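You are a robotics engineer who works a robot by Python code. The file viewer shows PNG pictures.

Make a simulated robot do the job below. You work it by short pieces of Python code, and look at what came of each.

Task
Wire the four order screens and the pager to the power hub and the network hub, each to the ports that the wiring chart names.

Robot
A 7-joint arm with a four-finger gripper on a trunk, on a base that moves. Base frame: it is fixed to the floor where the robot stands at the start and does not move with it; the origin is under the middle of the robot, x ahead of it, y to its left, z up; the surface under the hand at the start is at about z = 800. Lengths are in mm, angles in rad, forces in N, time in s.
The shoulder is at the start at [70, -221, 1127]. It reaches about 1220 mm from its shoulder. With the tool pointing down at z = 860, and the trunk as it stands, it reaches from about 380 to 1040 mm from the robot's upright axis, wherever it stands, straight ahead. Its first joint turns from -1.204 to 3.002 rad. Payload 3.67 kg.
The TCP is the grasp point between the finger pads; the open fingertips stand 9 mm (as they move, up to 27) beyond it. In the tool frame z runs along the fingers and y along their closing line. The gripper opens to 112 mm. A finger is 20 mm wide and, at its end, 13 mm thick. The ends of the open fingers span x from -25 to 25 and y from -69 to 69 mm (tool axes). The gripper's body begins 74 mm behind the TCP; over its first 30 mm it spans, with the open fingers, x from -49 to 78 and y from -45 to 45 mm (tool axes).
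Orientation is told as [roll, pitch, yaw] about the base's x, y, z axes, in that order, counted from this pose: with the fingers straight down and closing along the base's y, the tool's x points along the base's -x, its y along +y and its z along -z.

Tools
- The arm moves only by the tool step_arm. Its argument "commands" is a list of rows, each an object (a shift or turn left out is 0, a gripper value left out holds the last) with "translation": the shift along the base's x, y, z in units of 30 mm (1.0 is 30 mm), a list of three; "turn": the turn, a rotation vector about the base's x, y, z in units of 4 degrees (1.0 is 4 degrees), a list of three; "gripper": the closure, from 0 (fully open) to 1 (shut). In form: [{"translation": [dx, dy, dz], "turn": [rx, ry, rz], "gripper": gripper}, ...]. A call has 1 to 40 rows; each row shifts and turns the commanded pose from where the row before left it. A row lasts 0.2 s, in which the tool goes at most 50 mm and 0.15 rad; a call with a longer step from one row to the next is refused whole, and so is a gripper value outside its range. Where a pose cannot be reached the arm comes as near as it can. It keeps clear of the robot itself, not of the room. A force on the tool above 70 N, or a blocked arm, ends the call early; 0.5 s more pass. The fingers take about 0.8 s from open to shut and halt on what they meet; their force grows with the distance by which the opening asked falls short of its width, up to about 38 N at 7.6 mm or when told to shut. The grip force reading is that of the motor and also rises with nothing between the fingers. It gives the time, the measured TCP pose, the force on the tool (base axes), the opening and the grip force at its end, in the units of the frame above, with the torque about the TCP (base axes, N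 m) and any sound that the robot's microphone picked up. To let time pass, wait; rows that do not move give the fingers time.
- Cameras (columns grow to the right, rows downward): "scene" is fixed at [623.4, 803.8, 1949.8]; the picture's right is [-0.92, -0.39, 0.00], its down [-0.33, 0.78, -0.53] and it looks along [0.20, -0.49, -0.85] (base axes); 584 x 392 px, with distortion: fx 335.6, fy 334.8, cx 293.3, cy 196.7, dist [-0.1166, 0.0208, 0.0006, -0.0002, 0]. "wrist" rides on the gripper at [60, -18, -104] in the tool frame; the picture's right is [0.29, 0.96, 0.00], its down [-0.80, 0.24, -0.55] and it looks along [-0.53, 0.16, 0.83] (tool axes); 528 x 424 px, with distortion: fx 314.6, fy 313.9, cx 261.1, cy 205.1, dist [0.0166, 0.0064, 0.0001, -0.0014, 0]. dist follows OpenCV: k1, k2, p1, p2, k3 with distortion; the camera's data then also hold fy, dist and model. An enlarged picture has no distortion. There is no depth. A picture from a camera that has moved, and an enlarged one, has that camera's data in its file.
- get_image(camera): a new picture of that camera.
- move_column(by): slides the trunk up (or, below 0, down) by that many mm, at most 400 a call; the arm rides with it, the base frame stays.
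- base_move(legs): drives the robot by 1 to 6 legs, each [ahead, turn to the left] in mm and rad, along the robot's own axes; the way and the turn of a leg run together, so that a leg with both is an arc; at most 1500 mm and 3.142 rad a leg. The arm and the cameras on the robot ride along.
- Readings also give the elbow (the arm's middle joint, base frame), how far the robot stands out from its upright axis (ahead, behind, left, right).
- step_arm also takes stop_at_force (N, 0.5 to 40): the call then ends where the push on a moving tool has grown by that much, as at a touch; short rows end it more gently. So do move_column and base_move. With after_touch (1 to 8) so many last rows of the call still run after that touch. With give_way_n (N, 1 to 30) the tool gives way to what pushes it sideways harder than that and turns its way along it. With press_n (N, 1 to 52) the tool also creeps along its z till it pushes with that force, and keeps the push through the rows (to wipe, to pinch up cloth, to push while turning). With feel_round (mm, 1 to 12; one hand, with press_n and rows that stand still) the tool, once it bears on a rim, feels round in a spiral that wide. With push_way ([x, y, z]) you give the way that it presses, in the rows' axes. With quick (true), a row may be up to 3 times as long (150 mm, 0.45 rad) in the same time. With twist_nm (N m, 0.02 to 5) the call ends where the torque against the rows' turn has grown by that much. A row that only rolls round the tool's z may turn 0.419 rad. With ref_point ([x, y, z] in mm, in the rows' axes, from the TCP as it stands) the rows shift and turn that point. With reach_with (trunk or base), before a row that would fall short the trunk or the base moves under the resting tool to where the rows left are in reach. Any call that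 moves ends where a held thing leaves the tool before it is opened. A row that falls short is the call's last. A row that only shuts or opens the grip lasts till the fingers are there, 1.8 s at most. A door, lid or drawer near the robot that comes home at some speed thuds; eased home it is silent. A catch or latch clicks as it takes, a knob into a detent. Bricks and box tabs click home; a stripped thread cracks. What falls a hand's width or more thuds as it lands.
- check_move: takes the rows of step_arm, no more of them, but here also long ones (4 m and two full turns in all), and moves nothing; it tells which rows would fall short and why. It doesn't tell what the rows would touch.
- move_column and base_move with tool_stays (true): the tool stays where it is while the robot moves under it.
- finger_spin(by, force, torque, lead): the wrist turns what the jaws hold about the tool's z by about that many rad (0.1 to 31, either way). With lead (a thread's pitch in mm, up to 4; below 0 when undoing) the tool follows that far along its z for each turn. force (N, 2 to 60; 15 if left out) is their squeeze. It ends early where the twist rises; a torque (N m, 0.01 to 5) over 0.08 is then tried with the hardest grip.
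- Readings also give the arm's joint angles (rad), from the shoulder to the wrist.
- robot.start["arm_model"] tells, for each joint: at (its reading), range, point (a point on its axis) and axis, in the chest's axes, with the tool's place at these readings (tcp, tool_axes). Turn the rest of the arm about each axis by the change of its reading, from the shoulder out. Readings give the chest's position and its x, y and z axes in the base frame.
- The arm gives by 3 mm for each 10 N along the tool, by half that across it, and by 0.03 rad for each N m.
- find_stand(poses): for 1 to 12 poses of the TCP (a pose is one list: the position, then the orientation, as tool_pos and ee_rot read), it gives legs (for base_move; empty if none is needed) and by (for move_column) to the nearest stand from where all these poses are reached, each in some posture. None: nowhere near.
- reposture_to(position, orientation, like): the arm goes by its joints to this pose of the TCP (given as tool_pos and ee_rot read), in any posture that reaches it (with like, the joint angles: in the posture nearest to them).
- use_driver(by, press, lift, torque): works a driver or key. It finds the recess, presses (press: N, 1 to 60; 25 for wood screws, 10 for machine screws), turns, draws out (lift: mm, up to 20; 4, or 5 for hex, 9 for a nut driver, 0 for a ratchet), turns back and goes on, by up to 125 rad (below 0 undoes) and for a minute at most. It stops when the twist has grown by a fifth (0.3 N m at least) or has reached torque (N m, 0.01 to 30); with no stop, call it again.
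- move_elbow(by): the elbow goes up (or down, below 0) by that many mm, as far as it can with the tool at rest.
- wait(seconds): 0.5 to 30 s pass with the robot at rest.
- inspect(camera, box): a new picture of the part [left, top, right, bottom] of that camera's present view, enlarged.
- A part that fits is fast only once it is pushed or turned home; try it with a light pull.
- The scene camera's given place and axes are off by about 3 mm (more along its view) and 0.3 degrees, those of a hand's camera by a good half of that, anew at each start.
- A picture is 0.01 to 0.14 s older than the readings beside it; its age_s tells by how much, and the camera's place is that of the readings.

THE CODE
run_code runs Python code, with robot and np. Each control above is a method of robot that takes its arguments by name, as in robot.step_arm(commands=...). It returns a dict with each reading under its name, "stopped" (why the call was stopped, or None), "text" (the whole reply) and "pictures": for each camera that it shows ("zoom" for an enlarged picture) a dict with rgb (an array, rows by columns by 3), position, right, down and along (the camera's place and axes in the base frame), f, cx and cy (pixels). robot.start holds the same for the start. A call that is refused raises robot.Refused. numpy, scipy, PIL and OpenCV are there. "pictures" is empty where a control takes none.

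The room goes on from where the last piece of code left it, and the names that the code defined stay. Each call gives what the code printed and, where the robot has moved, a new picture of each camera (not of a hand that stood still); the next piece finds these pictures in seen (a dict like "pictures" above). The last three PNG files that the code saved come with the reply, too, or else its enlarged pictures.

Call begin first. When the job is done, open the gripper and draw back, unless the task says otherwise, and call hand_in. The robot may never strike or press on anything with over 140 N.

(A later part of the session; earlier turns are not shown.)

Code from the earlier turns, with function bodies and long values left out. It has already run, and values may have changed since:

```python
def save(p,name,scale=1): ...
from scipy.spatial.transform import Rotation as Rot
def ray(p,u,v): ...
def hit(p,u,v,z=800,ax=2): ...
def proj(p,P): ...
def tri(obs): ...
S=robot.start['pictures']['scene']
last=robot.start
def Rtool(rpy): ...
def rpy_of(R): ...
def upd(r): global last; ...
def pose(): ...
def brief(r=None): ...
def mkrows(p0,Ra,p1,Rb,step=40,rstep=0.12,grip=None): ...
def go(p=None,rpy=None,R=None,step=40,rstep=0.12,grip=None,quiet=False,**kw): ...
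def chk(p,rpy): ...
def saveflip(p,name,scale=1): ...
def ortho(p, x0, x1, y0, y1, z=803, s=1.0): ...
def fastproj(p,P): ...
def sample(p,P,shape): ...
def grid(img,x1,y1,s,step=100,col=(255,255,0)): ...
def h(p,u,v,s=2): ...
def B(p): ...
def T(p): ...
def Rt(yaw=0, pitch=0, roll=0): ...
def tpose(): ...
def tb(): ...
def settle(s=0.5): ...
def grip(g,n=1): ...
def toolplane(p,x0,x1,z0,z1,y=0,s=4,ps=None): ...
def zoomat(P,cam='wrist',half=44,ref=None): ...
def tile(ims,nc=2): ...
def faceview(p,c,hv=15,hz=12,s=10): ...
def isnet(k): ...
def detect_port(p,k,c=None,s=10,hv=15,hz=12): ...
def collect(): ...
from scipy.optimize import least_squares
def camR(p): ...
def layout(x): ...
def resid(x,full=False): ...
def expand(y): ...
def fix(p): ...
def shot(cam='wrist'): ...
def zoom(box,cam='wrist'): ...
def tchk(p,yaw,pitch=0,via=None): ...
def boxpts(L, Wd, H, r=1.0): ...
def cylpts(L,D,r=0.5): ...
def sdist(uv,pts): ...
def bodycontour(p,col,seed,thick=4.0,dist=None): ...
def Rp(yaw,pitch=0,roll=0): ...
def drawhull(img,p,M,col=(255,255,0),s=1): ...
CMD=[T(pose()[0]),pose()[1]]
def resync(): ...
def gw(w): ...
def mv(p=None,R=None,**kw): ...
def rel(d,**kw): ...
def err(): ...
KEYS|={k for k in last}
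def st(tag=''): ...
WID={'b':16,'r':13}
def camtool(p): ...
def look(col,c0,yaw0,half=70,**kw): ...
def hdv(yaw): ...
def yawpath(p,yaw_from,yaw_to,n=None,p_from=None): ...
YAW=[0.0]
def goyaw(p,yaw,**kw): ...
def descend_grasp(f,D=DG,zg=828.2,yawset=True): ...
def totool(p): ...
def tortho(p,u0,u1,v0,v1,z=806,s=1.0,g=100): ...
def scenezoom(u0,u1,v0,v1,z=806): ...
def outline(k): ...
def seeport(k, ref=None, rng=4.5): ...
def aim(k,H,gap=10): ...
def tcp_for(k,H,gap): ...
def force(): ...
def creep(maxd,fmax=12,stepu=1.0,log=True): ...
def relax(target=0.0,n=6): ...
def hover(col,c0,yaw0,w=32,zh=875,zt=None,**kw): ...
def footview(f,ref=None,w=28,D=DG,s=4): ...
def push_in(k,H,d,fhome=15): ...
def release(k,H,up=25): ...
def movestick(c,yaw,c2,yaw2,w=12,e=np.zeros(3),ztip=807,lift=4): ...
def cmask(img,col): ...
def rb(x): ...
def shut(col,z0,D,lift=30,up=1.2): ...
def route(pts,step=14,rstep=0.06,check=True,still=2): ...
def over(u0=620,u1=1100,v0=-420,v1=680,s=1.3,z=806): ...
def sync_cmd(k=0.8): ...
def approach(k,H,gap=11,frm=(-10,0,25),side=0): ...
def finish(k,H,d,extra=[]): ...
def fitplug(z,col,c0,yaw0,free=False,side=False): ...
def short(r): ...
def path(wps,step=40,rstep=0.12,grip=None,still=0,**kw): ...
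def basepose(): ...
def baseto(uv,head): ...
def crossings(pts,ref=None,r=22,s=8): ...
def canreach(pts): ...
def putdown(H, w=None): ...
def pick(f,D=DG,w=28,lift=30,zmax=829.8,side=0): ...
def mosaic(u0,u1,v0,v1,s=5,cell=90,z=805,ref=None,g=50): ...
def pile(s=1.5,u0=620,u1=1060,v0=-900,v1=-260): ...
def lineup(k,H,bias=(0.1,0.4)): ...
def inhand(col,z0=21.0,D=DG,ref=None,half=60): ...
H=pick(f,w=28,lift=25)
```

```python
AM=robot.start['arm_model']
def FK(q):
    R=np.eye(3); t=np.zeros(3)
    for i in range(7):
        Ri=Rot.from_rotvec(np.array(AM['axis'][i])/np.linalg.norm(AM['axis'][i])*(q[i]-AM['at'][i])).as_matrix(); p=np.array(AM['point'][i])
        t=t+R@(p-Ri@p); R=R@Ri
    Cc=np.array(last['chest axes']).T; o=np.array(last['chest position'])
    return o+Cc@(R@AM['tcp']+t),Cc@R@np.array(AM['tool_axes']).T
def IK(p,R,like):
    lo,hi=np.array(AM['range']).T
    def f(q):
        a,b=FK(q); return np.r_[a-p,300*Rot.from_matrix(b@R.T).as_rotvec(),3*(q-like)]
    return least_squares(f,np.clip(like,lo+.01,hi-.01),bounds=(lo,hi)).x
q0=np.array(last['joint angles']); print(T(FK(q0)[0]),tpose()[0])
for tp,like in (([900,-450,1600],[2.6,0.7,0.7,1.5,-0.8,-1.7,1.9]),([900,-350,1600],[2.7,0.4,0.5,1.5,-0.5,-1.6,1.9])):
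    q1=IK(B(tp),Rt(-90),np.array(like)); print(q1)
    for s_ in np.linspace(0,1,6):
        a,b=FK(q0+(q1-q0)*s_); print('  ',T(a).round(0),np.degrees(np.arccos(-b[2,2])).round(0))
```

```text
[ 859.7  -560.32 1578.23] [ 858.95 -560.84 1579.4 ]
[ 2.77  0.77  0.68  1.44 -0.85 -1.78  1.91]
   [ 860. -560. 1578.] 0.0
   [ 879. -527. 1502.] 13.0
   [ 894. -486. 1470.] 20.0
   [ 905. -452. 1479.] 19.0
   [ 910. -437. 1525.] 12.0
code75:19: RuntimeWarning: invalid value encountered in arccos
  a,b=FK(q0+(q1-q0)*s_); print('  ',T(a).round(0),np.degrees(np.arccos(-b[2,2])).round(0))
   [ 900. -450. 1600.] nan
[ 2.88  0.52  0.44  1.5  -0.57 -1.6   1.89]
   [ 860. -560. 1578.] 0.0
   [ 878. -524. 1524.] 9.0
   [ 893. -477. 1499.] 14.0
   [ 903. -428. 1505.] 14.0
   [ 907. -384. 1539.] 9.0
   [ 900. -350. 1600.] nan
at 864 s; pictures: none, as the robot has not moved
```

```python
route([([880,-470,1620],-90)],step=10)
q0=np.array(last['joint angles']); tp=[900,-330,1620]
q1=IK(B(tp),Rt(-90),np.array([2.85,0.35,0.35,1.45,-0.4,-1.6,1.8])); print(q1)
print([(T(FK(q0+(q1-q0)*s_)[0]).round(0).tolist()) for s_ in np.linspace(0,1,5)])
r=upd(robot.reposture_to(position=B(tp).tolist(),orientation=rpy_of(Rt(-90)).tolist(),like=q1.tolist())); settle(); resync(); sync_cmd(1.0); st(); print(T(last['elbow']))
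r=upd(robot.move_elbow(by=-120)); st(); print(T(last['elbow']))
canreach([([850,-300,1560],30),([730,-290,1540],90),([730,-80,1260],80),([965,-53,900],0)])
```

```text
route t 867.0 uvz [ 879.8 -471.8 1620.9] ypr [-90.    0.2  -0.3] err [-0.2 -1.8  0.9] [0.2 0.3 0. ] F [ 0.3  0.1 -0.5] w 15.8 ff 37.7 q [2.76, -0.2, -0.77, 1.42, 0.4, -1.57, 0.83]  
[ 2.92  0.39  0.32  1.47 -0.43 -1.57  1.8 ]
[[879.0, -470.0, 1621.0], [891.0, -447.0, 1570.0], [901.0, -410.0, 1552.0], [905.0, -368.0, 1569.0], [900.0, -330.0, 1620.0]]
 t 870.8 uvz [ 899.9 -330.2 1620.4] ypr [-89.8   0.1   0.1] err [-0.7  0.4  0.8] [ 0.1  0.2 -0. ] F [-0.3  0.4 -1.1] w 15.8 ff 37.4 q [2.92, 0.38, 0.31, 1.47, -0.42, -1.56, 1.78]  
[ 428.89 -419.97 1810.3 ]
 t 872.7 uvz [ 899.5 -330.4 1620.7] ypr [-89.8   0.1   0.1] err [-1.1  0.3  1.1] [ 0.1  0.2 -0. ] F [-0.1  0.5 -0.4] w 15.8 ff 37.9 q [2.64, 0.71, 0.96, 1.47, -0.85, -1.83, 2.14]  
[ 500.91 -554.8  1695.  ]
16 every row is in reach
at 873 s; pictures: scene, wrist
```

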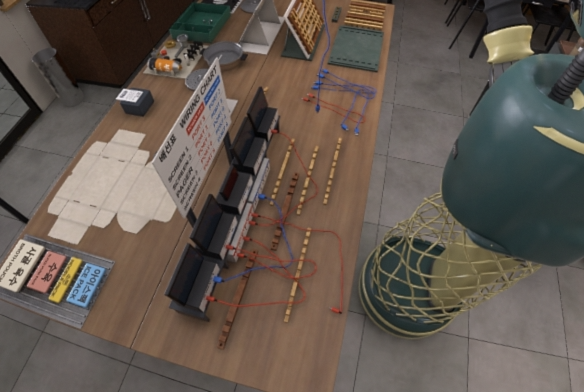

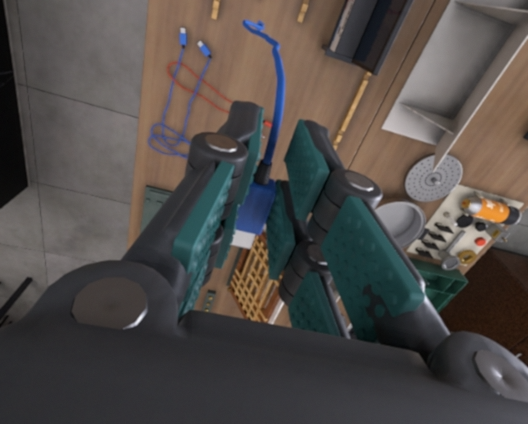

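```python
route([([850,-290,1580],0),([725,-250,1540],90),([725,-250,1505],90)],step=12,rstep=0.08)
settle(6.0)
def hangview():
    p=T(pose()[0]); c=p-35*hdv(YAW[0]); c[2]=p[2]-640
    ref=shot(); a=zoomat(B(c),ref=ref,half=60); b=zoomat(B(c),'scene',half=48,ref=S); return a,b
a,b=hangview(); save(tile([a['rgb'],b['rgb']]),'a.png',1.3)
```

```text
route t 886.2 uvz [ 724.7 -250.9 1506.2] ypr [89.6  0.1 -0.1] err [-0.3 -0.9  1.2] [-0.1 -0.1 -0.4] F [ 0.2  0.  -0.7] w 16.4 ff 37.6 q [2.5, 0.97, 1.33, 2.06, -0.86, -1.79, -0.48]
at 892 s; pictures: scene, wrist, a.png
```

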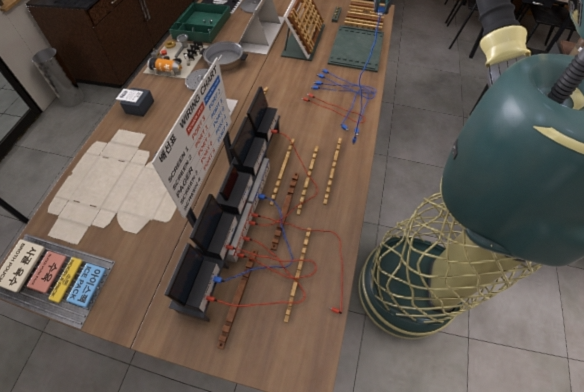

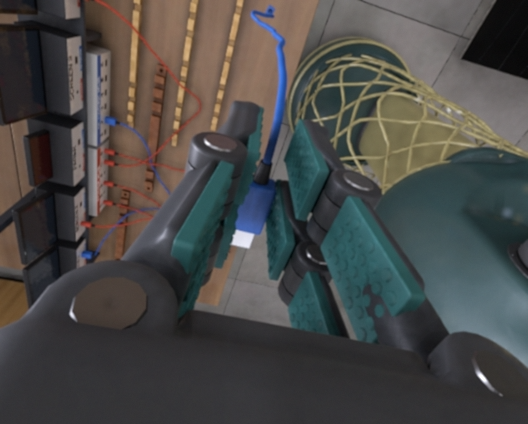

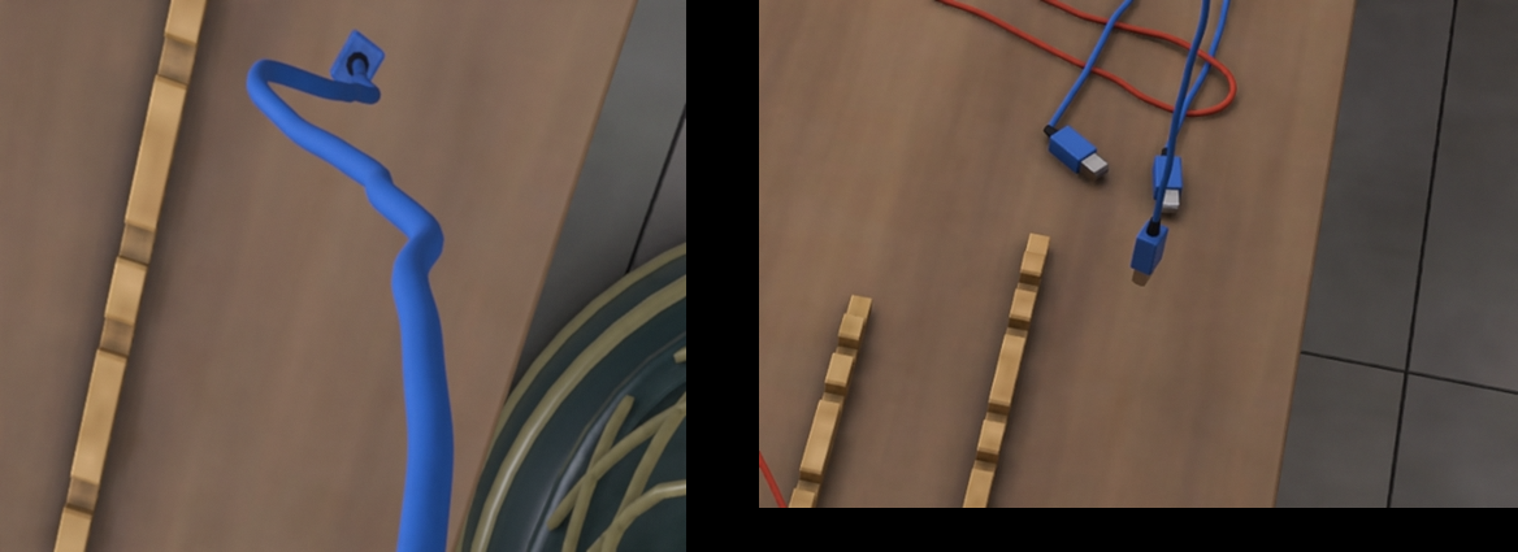

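```python
print(T(hit(a,358/1.3,62/1.3,875)))
route([([750,-270,1500],18)],step=10,rstep=0.06); settle(5.0)
a,b=hangview()
def hangpose(a,zb):
    m=cmask(a['rgb'],'b'); return m
save(tile([a['rgb'],b['rgb']]),'a.png',1.3)
```

```text
[ 721.76 -293.58  875.  ]
route t 897.2 uvz [ 749.  -270.  1501.4] ypr [17.9 -0.1 -0.3] err [-1.  -0.   1.4] [-0.3 -0.1 -0.1] F [ 0.1 -0.6 -0.4] w 16.2 ff 37.9 q [2.64, 0.94, 1.1, 2.02, -0.86, -1.72, 0.64]
at 902 s; pictures: scene, wrist, a.png
```

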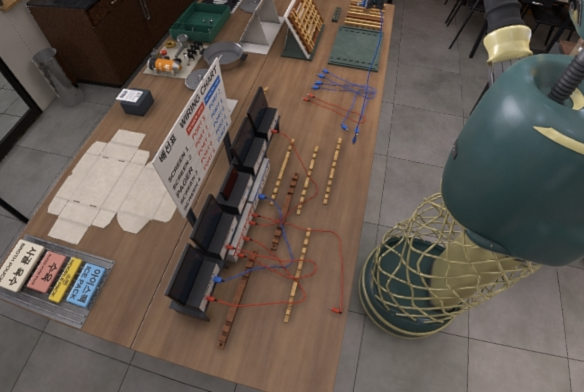

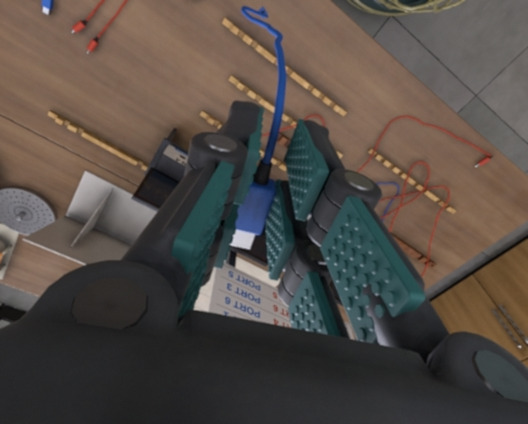

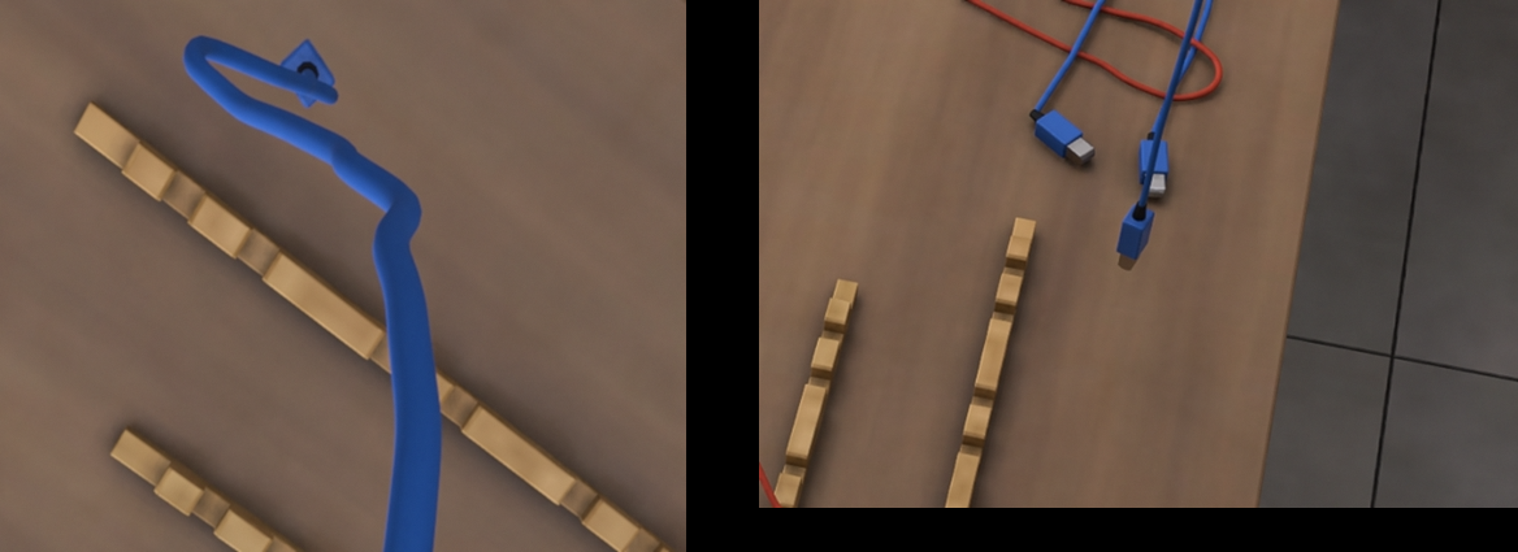

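```python
print(T(hit(a,307/1.3,72/1.3,875)))
route([([762,-270,1470],0)],step=5); settle(3.0)
route([([762,-270,1447],0),([720,-258,1405],0)],step=4)
b=zoomat(B([705,-280,810]),'scene',half=48,ref=S)
route([([725,-130,1290],30),([730,-20,1190],30),([780,-25,1120],0),([880,-48,1010],0),([965,-53,900],0)],step=12)
if approach('N5',H,frm=(-6,0,25)):
    d,H,ims=lineup('N5',H); save(tile(ims+[b['rgb']],3),'a.png',1.0)
save(over(v0=-450,v1=450),'c.png')
```

```text
[ 722.19 -291.84  875.  ]
route t 904.3 uvz [ 762.4 -267.8 1471.6] ypr [-0.   0.1 -0.2] err [0.4 2.2 1.6] [-0.2  0.1 -0. ] F [-0.2  0.2 -0.6] w 16.2 ff 37.6 q [2.65, 0.93, 1.03, 2.04, -0.88, -1.66, 0.94]  
route t 912.3 uvz [ 719.2 -257.3 1404.9] ypr [ 0.1  0.2 -0.2] err [-0.8  0.7 -0.1] [-0.2  0.2  0.1] F [-0.2  0.1 -0.4] w 16.2 ff 37.6 q [2.65, 0.98, 0.99, 2.22, -0.92, -1.57, 1.02]  
route t 925.8 uvz [965.  -50.4 900.8] ypr [ 0.1  0.1 -0.4] err [0.  2.6 0.8] [-0.4  0.1  0.1] F [-0.  -0.2 -0.3] w 16.2 ff 38.3 q [1.8, 0.29, 0.78, 1.66, -1.36, -0.86, 1.17]  
before N5 t 928.8 uvz [991.8 -51.5 848.9] ypr [-0.4  0.1  0.1] err [ 0.8  0.7 -0.3] [ 0.1  0.1 -0.4] F [-0.1  0.4  0.1] w 16.2 ff 37.8 q [1.69, 0.27, 0.8, 1.53, -1.37, -0.84, 1.11]  
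in hand [-32.7  -0.5  20.8  -0.1   0.   -0.1] tip [-45.7  -0.6  20.8] cost 1.6 88
N5 seen off [0.  0.5 1.1] q 0.63 port-tip [10.44 -0.06  0.73] tool [991.6 -51.5 849.5] [991.8 -51.5 848.9]
N5 seen off [ 0.   0.2 -0.8] q 0.59 port-tip [ 8.28  0.07 -0.31] tool [993.5 -51.9 849.6] [994.4 -52.7 850.8]
at 930 s; pictures: scene, wrist, a.png, c.png
```

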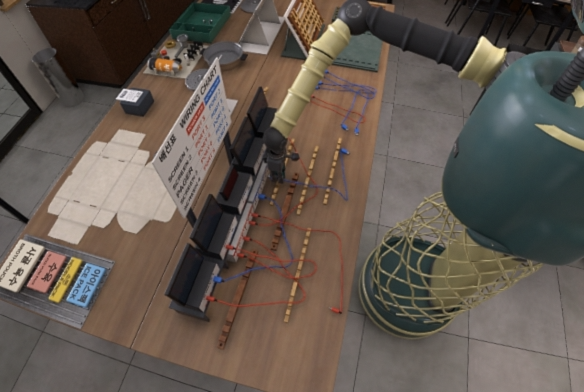

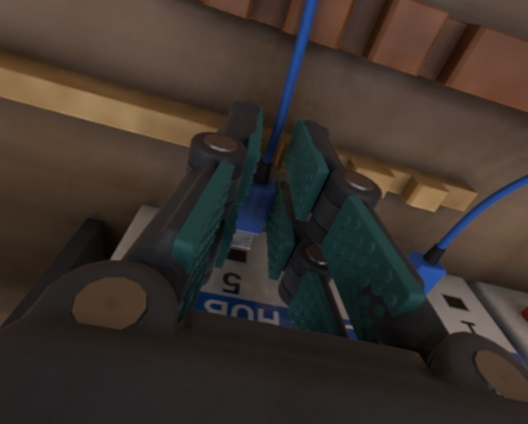

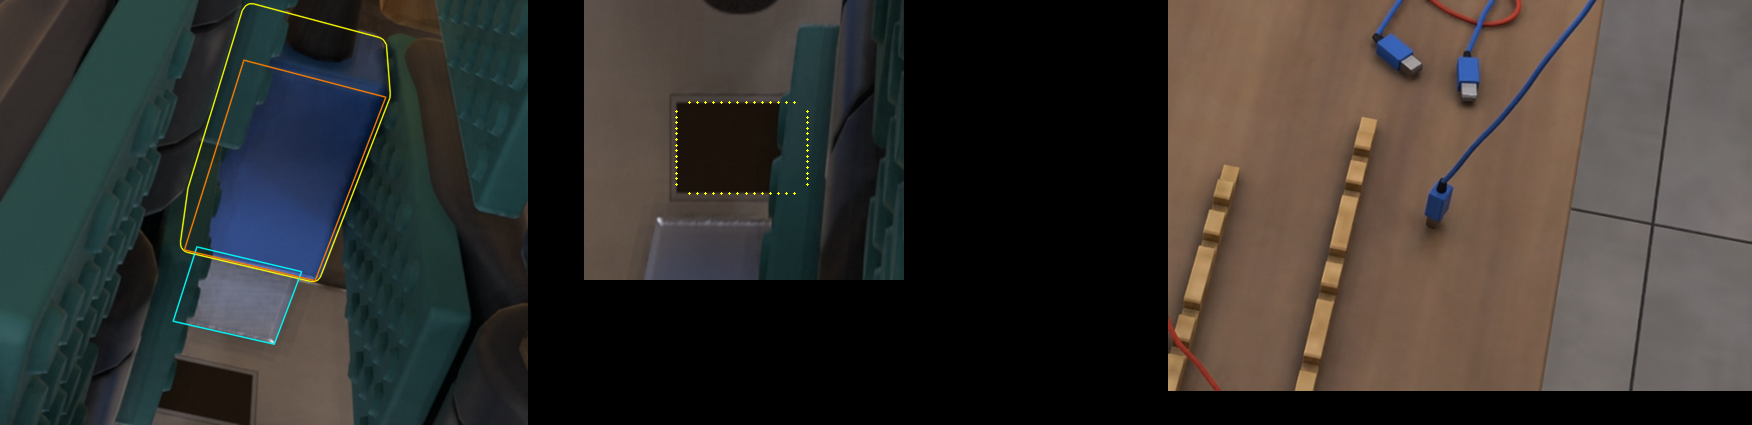

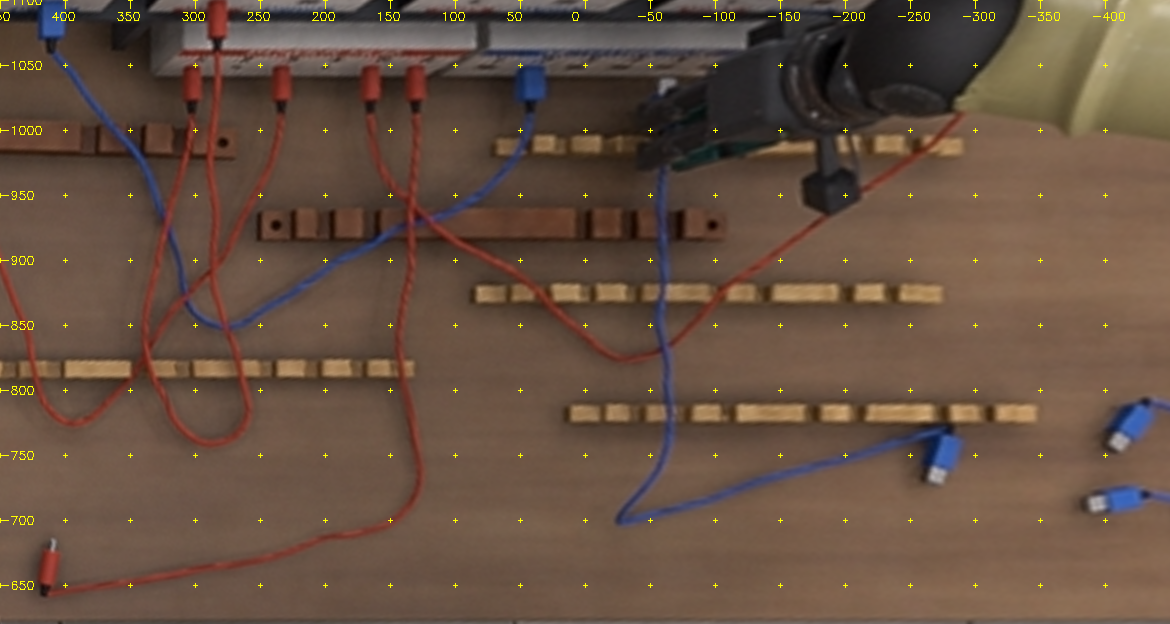

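```python
if finish('N5',H,d):
    rel([-40,0,70])
    print(canreach([([770,-285,960],165),([770,-285,830],165)]))
    f=hover('b',[752,-280],165,w=75,zt=960); ref=shot()
    save(tile([f['im'],footview(f,ref,w=28),footview(f,ref,w=28,D=3)],3),'b.png',1.0)
```

```text
-1.5:(0.1 0.1 -0.3) -0.5:(-0.1 0.2 0.0) 0.4:(-0.2 0.3 -0.2) 1.5:(0.6 -0.3 -0.1) 1.8:(-2.3 -0.2 -2.4) 2.8:(-2.4 -0.2 -0.5) 3.5:(-3.3 -0.2 -1.5) 4.7:(-2.8 0.1 -0.0) 5.7:(-2.6 -0.3 0.1) 6.1:(-4.7 -0.4 0.7) 6.8:(-5.7 -1.1 0.6) 7.7:(-6.0 0.5 0.4) 8.0:(-8.4 0.1 0.7) 8.9:(-8.7 -1.6 2.8) 10.1:(-8.1 -0.1 0.8) 11.1:(-7.8 0.7 -0.2) snap 12.1:(-8.1 0.3 -0.1) 12.8:(-8.9 0.7 -0.1) 13.1:(-11.2 0.1 0.2) 13.5:(-13.4 1.1 0.8)
N5 home side shift [-0.3 -0.1]
light pull [ 2.6 -0.8 -0.2] drew 0.7 
off t 961.2 uvz [990.3 -51.8 900.1] ypr [-0.3  0.3  0.1] err [ 2.5 -0.   1.4] [ 0.1  0.3 -0.3] F [-0.2 -0.1  0.2] w 23.9 ff 0.0 q [1.78, 0.29, 0.8, 1.59, -1.32, -0.87, 1.1]  
11 every row is in reach
True
hover t 969.4 uvz [ 773.2 -286.3  874.7] ypr [164.7   0.2  -0.1] err [ 1.9 -1.1 -0.3] [ 0.1 -0.2 -0.3] F [0.  0.2 0.1] w 74.7 ff 0.0 q [1.9, 0.8, 0.55, 2.15, -1.84, -0.8, -1.57]  
plug b front [ 742.9 -279.2  807.4] yaw 162.4 misfit 0.34
at 969 s; pictures: scene, wrist, a.png, b.png
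```

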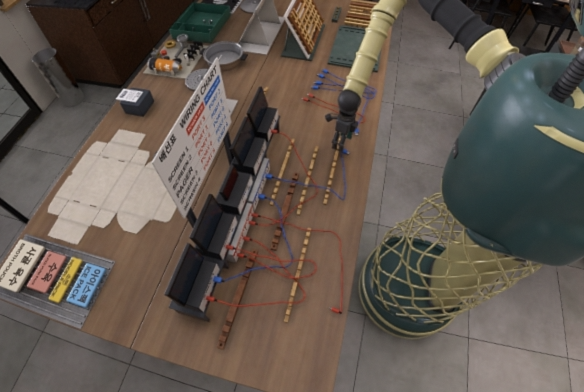

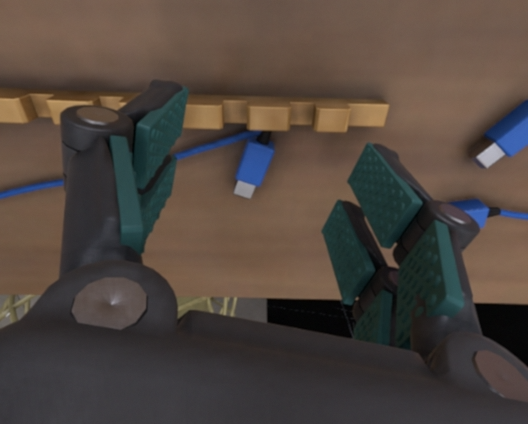

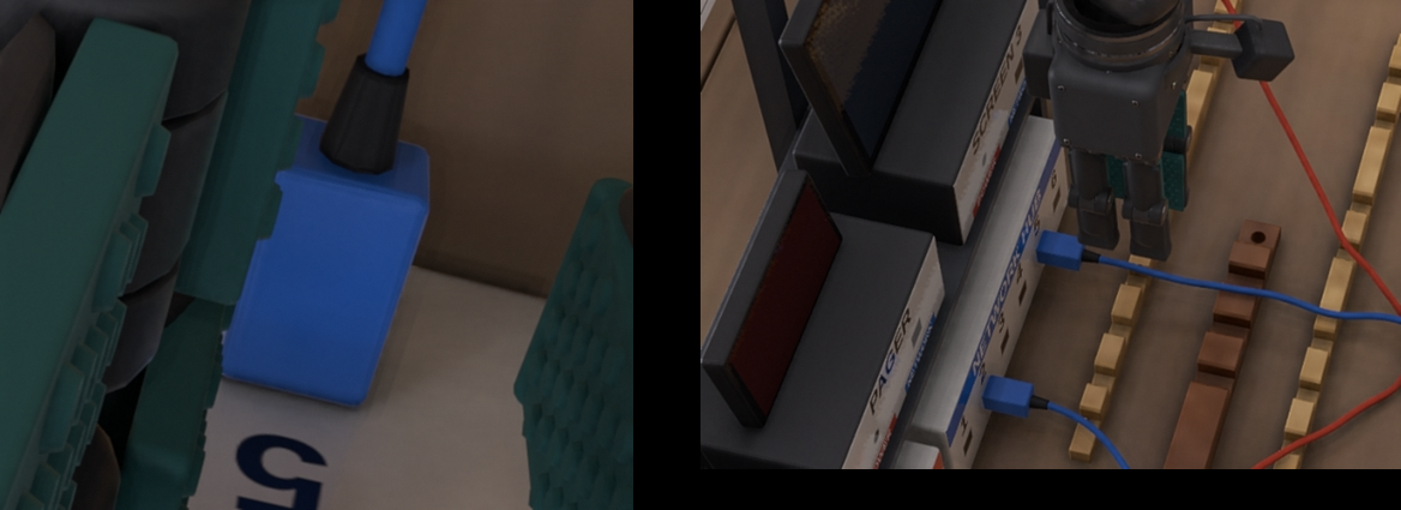

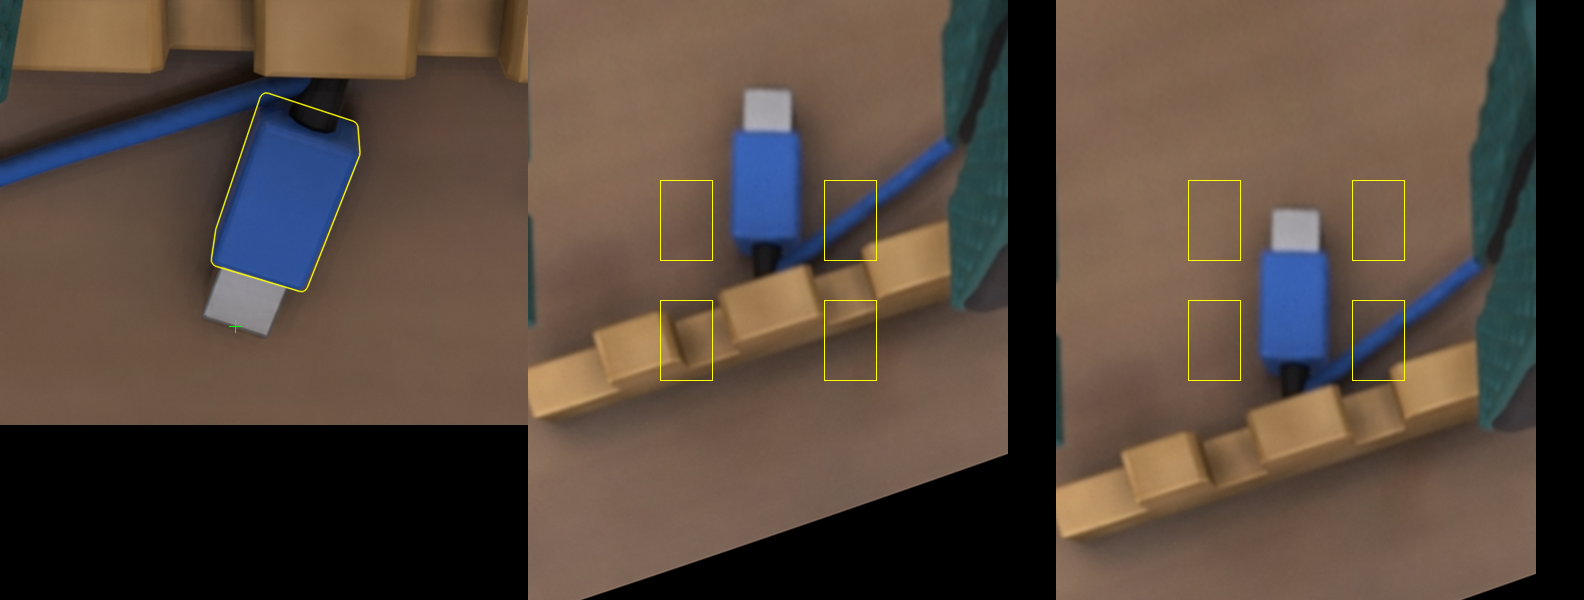

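```python
def shift_plug(f,ahead,hand_yaw,to_front,to_yaw,w=None,ztip=803.5,lift=12,via=None):
    # hold the plug with the TCP 'ahead' mm before its front face; set it down with its front at to_front, heading to_yaw
    col=f['col']; w=w or WID[col]+10
    t=f['front']+ahead*f['hd']; t[2]=875
    goyaw(t,hand_yaw,grip=gw(w),step=20,rstep=0.1,still=3); sync_cmd(1.0); mv(t,Rt(hand_yaw),still=2)
    mv([t[0],t[1],848],step=10); r=mv([t[0],t[1],ztip+27],step=3,stop_at_force=3,still=1); st('down')
    z=CMD[0][2]+(1 if r['stopped'] else 0)
    if z>836: print('too high'); return False
    mv([t[0],t[1],z]); grip(gw(WID[col]-6)); st('pinch')
    if last['gripper_width']<WID[col]-5: print('missed'); return False
    rel([0,0,lift],step=4)
    y2=hand_yaw+(to_yaw-f['yaw']); t2=np.r_[to_front,0]+ahead*hdv(to_yaw); t2[2]=z+lift
    route((via or [])+[(t2,y2)],step=8,rstep=0.08)
    r=rel([0,0,-lift-1],step=1.5,stop_at_force=2.5)
    grip(gw(w+2)); rel([0,0,45],step=12,still=2); return True
rel([0,0,30])
shift_plug(f,14,f['yaw']-180,[705,-310],f['yaw']+108,via=[([700,-280,843],f['yaw']-160)])
f=hover('b',[705,-297],-90,w=75,zt=900); ref=shot()
save(tile([f['im'],footview(f,ref,w=28)],3),'b.png',1.0); save(over(v0=-450,v1=450),'c.png')
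```

```text
down t 980.6 uvz [ 728.4 -277.7  832.1] ypr [-17.6  -0.1  -0.2] err [-1.1 -2.7  1.6] [-0.2 -0.1 -0. ] F [-1.   0.3 -0.5] w 25.6 ff 0.0 q [1.62, 0.96, 0.83, 2.2, -2.02, -1.01, 1.64]  
pinch t 981.7 uvz [ 728.5 -277.5  832.5] ypr [-17.6  -0.1  -0.2] err [-1.  -2.5  2. ] [-0.2 -0.1 -0. ] F [ 0.1 -0.3 -0.1] w 16.6 ff 24.3 q [1.62, 0.96, 0.83, 2.2, -2.01, -1.01, 1.64]  
route t 988.5 uvz [ 704.1 -322.6  843.1] ypr [90.3 -0.2 -0.2] err [-1.   1.4  0.6] [ 0.2 -0.2 -0.1] F [ 0.2 -0.  -0.2] w 15.9 ff 24.8 q [1.9, 0.92, 0.46, 2.25, -2.01, -0.8, -0.22]  
hover t 1000.5 uvz [ 705.4 -276.9  875.5] ypr [-89.7  -0.1  -0.4] err [0.4 0.1 0.5] [-0.1  0.4  0.3] F [-0.1  0.4  0.1] w 74.7 ff 0.2 q [1.73, 1.01, 0.81, 2.31, -1.96, -1.06, 2.9]  
plug b front [ 704.7 -310.   807.4] yaw -93.3 misfit 0.25
at 1001 s; pictures: scene, wrist, b.png, c.png
```

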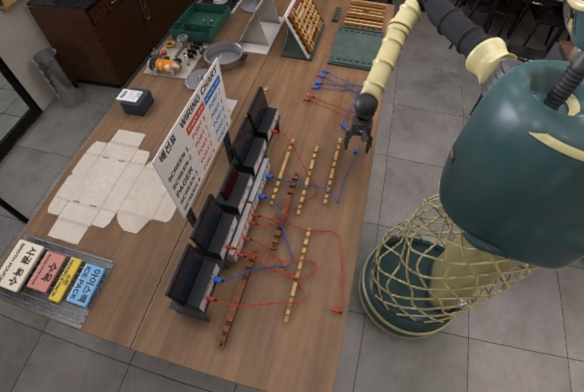

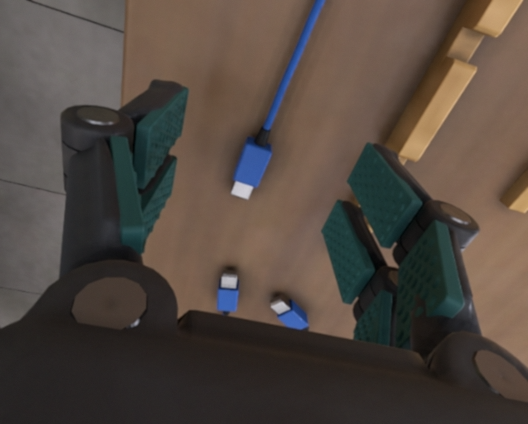

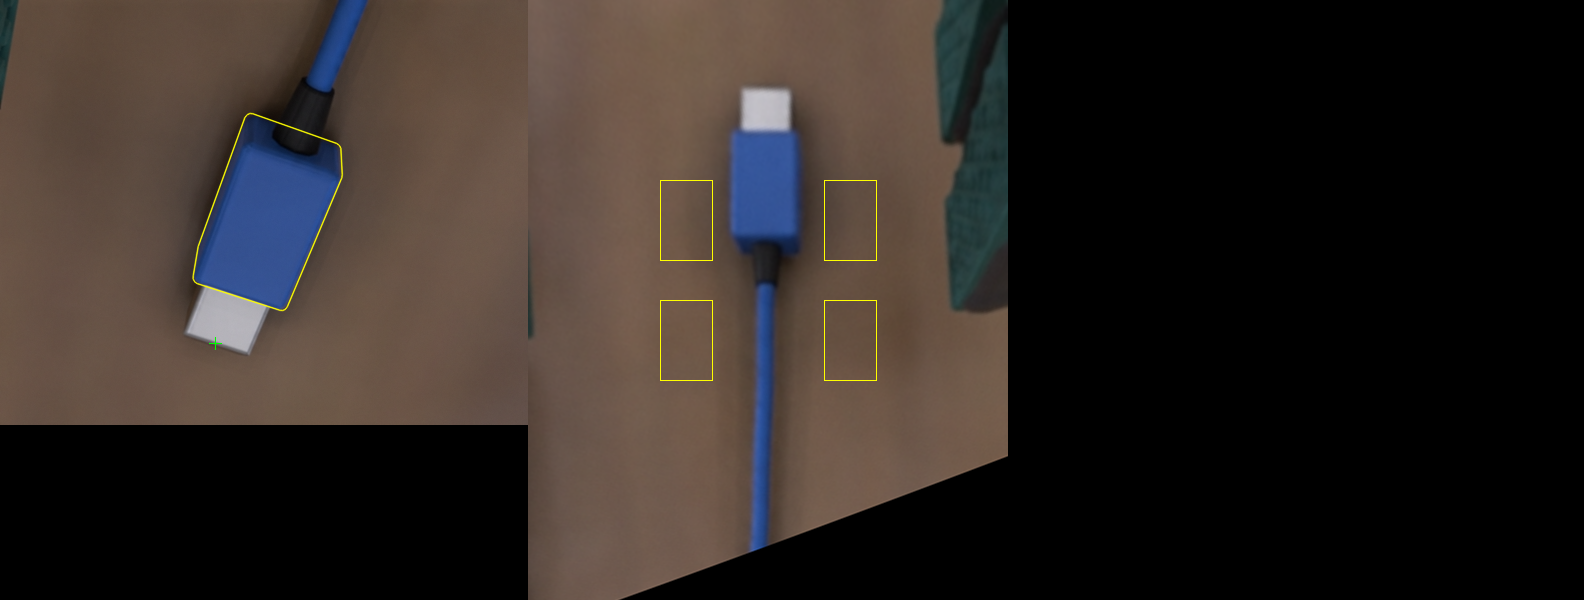

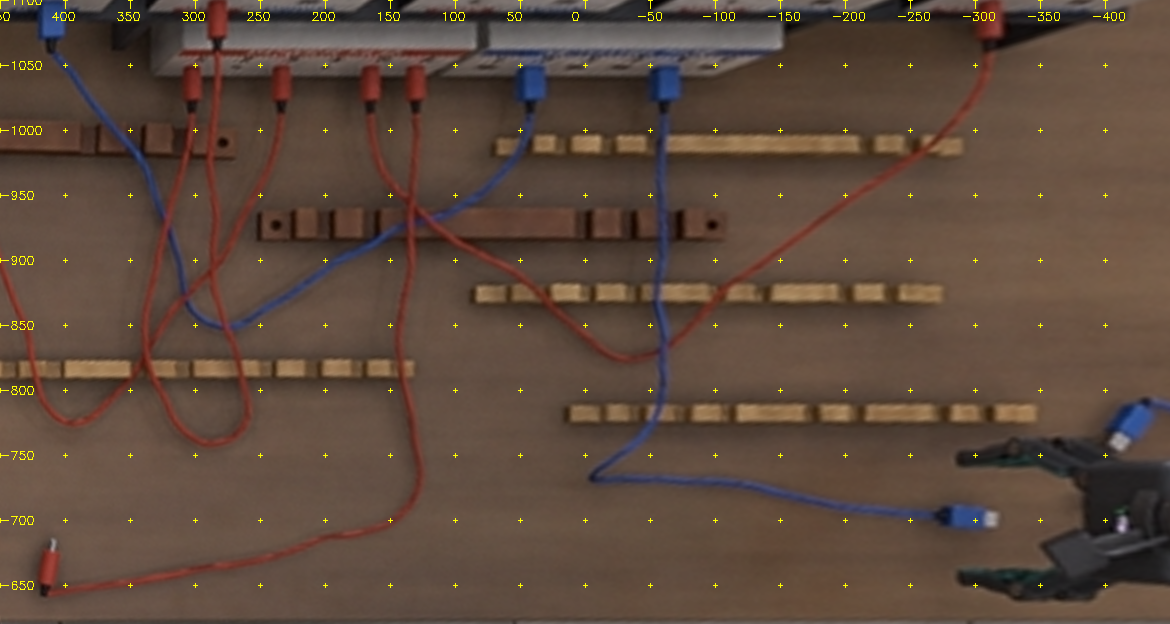

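```python
H=pick(f,w=28,lift=25)
if H:
    route([([720,-140,980],-90),([755,-60,1130],-70),([820,-80,1230],-50),([825,-190,1140],-30),([885,-270,1050],0),([975,-282,985],0)],step=14)
    if approach('S4n',H):
        d,H,ims=lineup('S4n',H); save(tile(ims,3),'a.png',1.0)
```

```text
plug b front [ 704.5 -311.7  807.4] yaw -93.3 misfit 0.24 
fine [-1.1 -0.3  0. ]
touch at 827.3 827.6 True F [-0.4  0.3  1.1]
shut t 1008.3 uvz [ 704.7 -277.6  827.4] ypr [-93.3   0.1  -0.4] err [-0.6 -0.1 -1.4] [0. 0. 0.] F [0.  0.1 0. ] w 16.0 ff 37.9 q [1.67, 0.97, 0.77, 2.26, -2.03, -1.0, 3.0]  
in hand [-34.3  -0.5  21.1  -0.1   0.   -0.1] tip [-47.3  -0.5  21.1] cost 2.0 87
route t 1023.8 uvz [ 975.2 -279.5  983.3] ypr [-0.1 -0.3  0.3] err [ 0.2  2.5 -1.7] [ 0.3 -0.3 -0.1] F [ 0.2 -0.1 -0.3] w 16.1 ff 37.7 q [1.39, 0.87, 1.57, 1.76, -1.71, -1.45, 0.87]  
before S4n t 1027.1 uvz [1009.4 -280.5  942.5] ypr [-0.1 -0.3  0.3] err [0. 1. 0.] [ 0.3 -0.3 -0.1] F [-0.1  0.1 -0.1] w 16.0 ff 38.4 q [1.35, 0.82, 1.54, 1.64, -1.74, -1.39, 0.81]  
in hand [-34.3  -0.4  21.1  -0.1  -0.    0. ] tip [-47.3  -0.4  21.1] cost 3.3 88
S4n seen off [ 0.  -0.2 -1. ] q 0.58 port-tip [11.51 -0.35  0.94] tool [1008.5 -281.3  941.2] [1009.4 -280.5  942.5]
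S4n seen off [0.  0.4 1.7] q 0.55 port-tip [ 7.15 -0.27 -0.65] tool [1013.3 -280.8  944.6] [1013.6 -281.   943.5]
at 1028 s; pictures: scene, wrist, a.png
```

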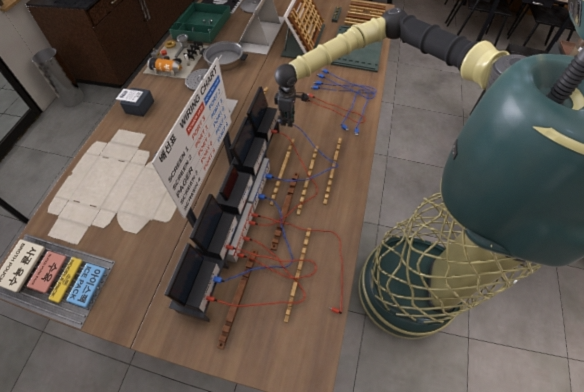

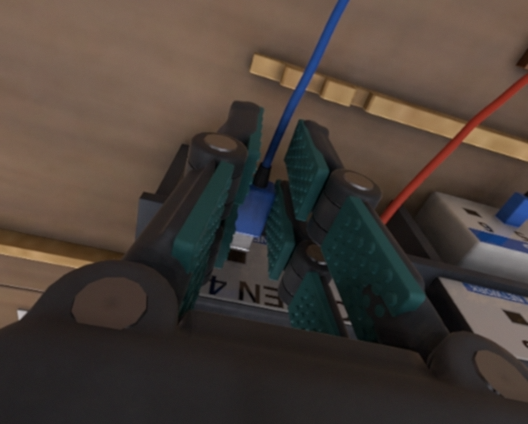

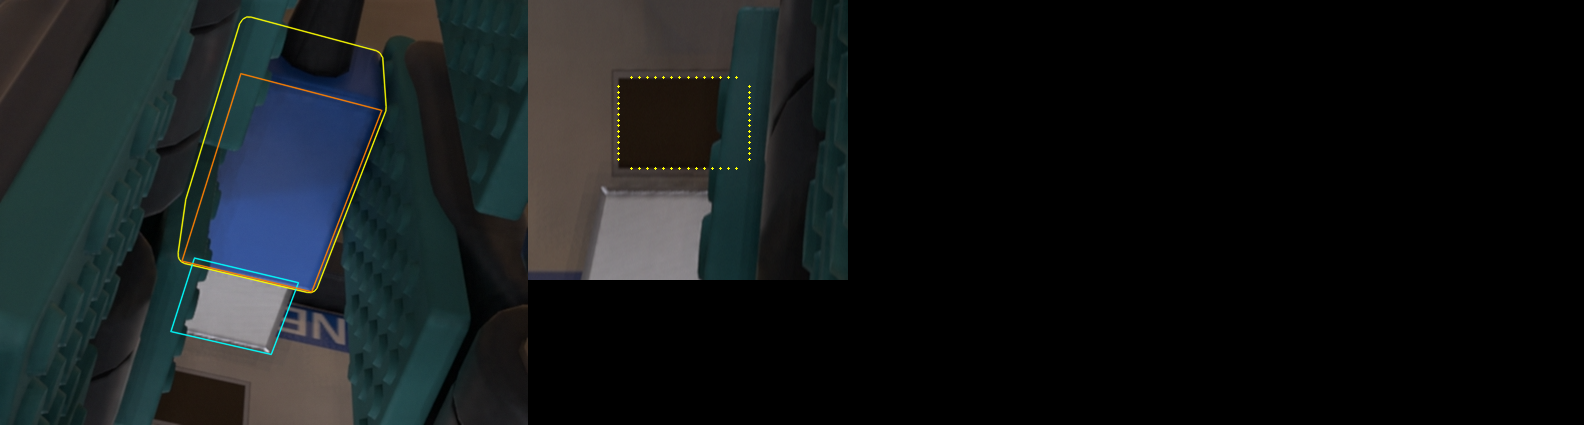

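```python
if finish('S4n',H,d):
    rel([-40,0,20])
    f=hover('b',[778,-427],145,w=75,zt=1000); ref=shot()
    save(tile([f['im'],footview(f,ref,w=26,D=2)],3),'b.png',1.0); save(over(v0=-850,v1=100),'c.png')
```

```text
-1.6:(-0.3 -0.2 -0.3) -0.5:(0.2 0.1 0.1) 0.5:(0.3 0.2 -0.2) 1.5:(0.6 0.1 -0.3) 2.1:(-1.3 0.9 -0.4) 3.2:(-1.1 1.2 -0.6) 3.7:(-2.7 1.5 1.0) 4.7:(-2.7 2.0 -1.0) 5.3:(-4.1 1.6 -0.9) 6.6:(-3.1 1.0 0.5) 7.5:(-3.4 0.3 0.5) 7.9:(-5.4 -0.2 1.0) 8.5:(-6.7 -0.0 0.8) 9.0:(-8.2 -0.4 1.0) 9.8:(-9.1 -0.3 1.1) 11.2:(-7.6 -0.5 0.9) 12.3:(-7.4 -0.3 -0.8) 13.2:(-7.7 -0.4 -1.1) snap 13.9:(-8.6 -0.7 0.4) 14.4:(-10.3 -0.7 1.1) 14.5:(-13.5 -1.8 1.6)
S4n home side shift [1.  0.7]
light pull [ 2.5 -0.8  0.7] drew 0.7 
off t 1061.7 uvz [1007.  -280.3  992.9] ypr [-0.1  0.1  0.3] err [ 0.9  1.1 -0.9] [ 0.3  0.1 -0.1] F [-0.1  0.2  0.2] w 24.0 ff 0.0 q [1.39, 0.83, 1.57, 1.67, -1.7, -1.45, 0.82]  
hover t 1070.1 uvz [ 798.6 -436.8  872.4] ypr [145.    0.2   0.1] err [ 4.2  1.7 -2.6] [-0.2 -0.1  0. ] F [-0.3  0.3 -0.4] w 74.5 ff 0.1 q [1.35, 1.26, 1.3, 2.02, -1.86, -1.18, -1.74]  
plug b front [ 767.3 -422.   807.4] yaw 143.6 misfit 0.13
at 1070 s; pictures: scene, wrist, a.png, b.png, c.png
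```

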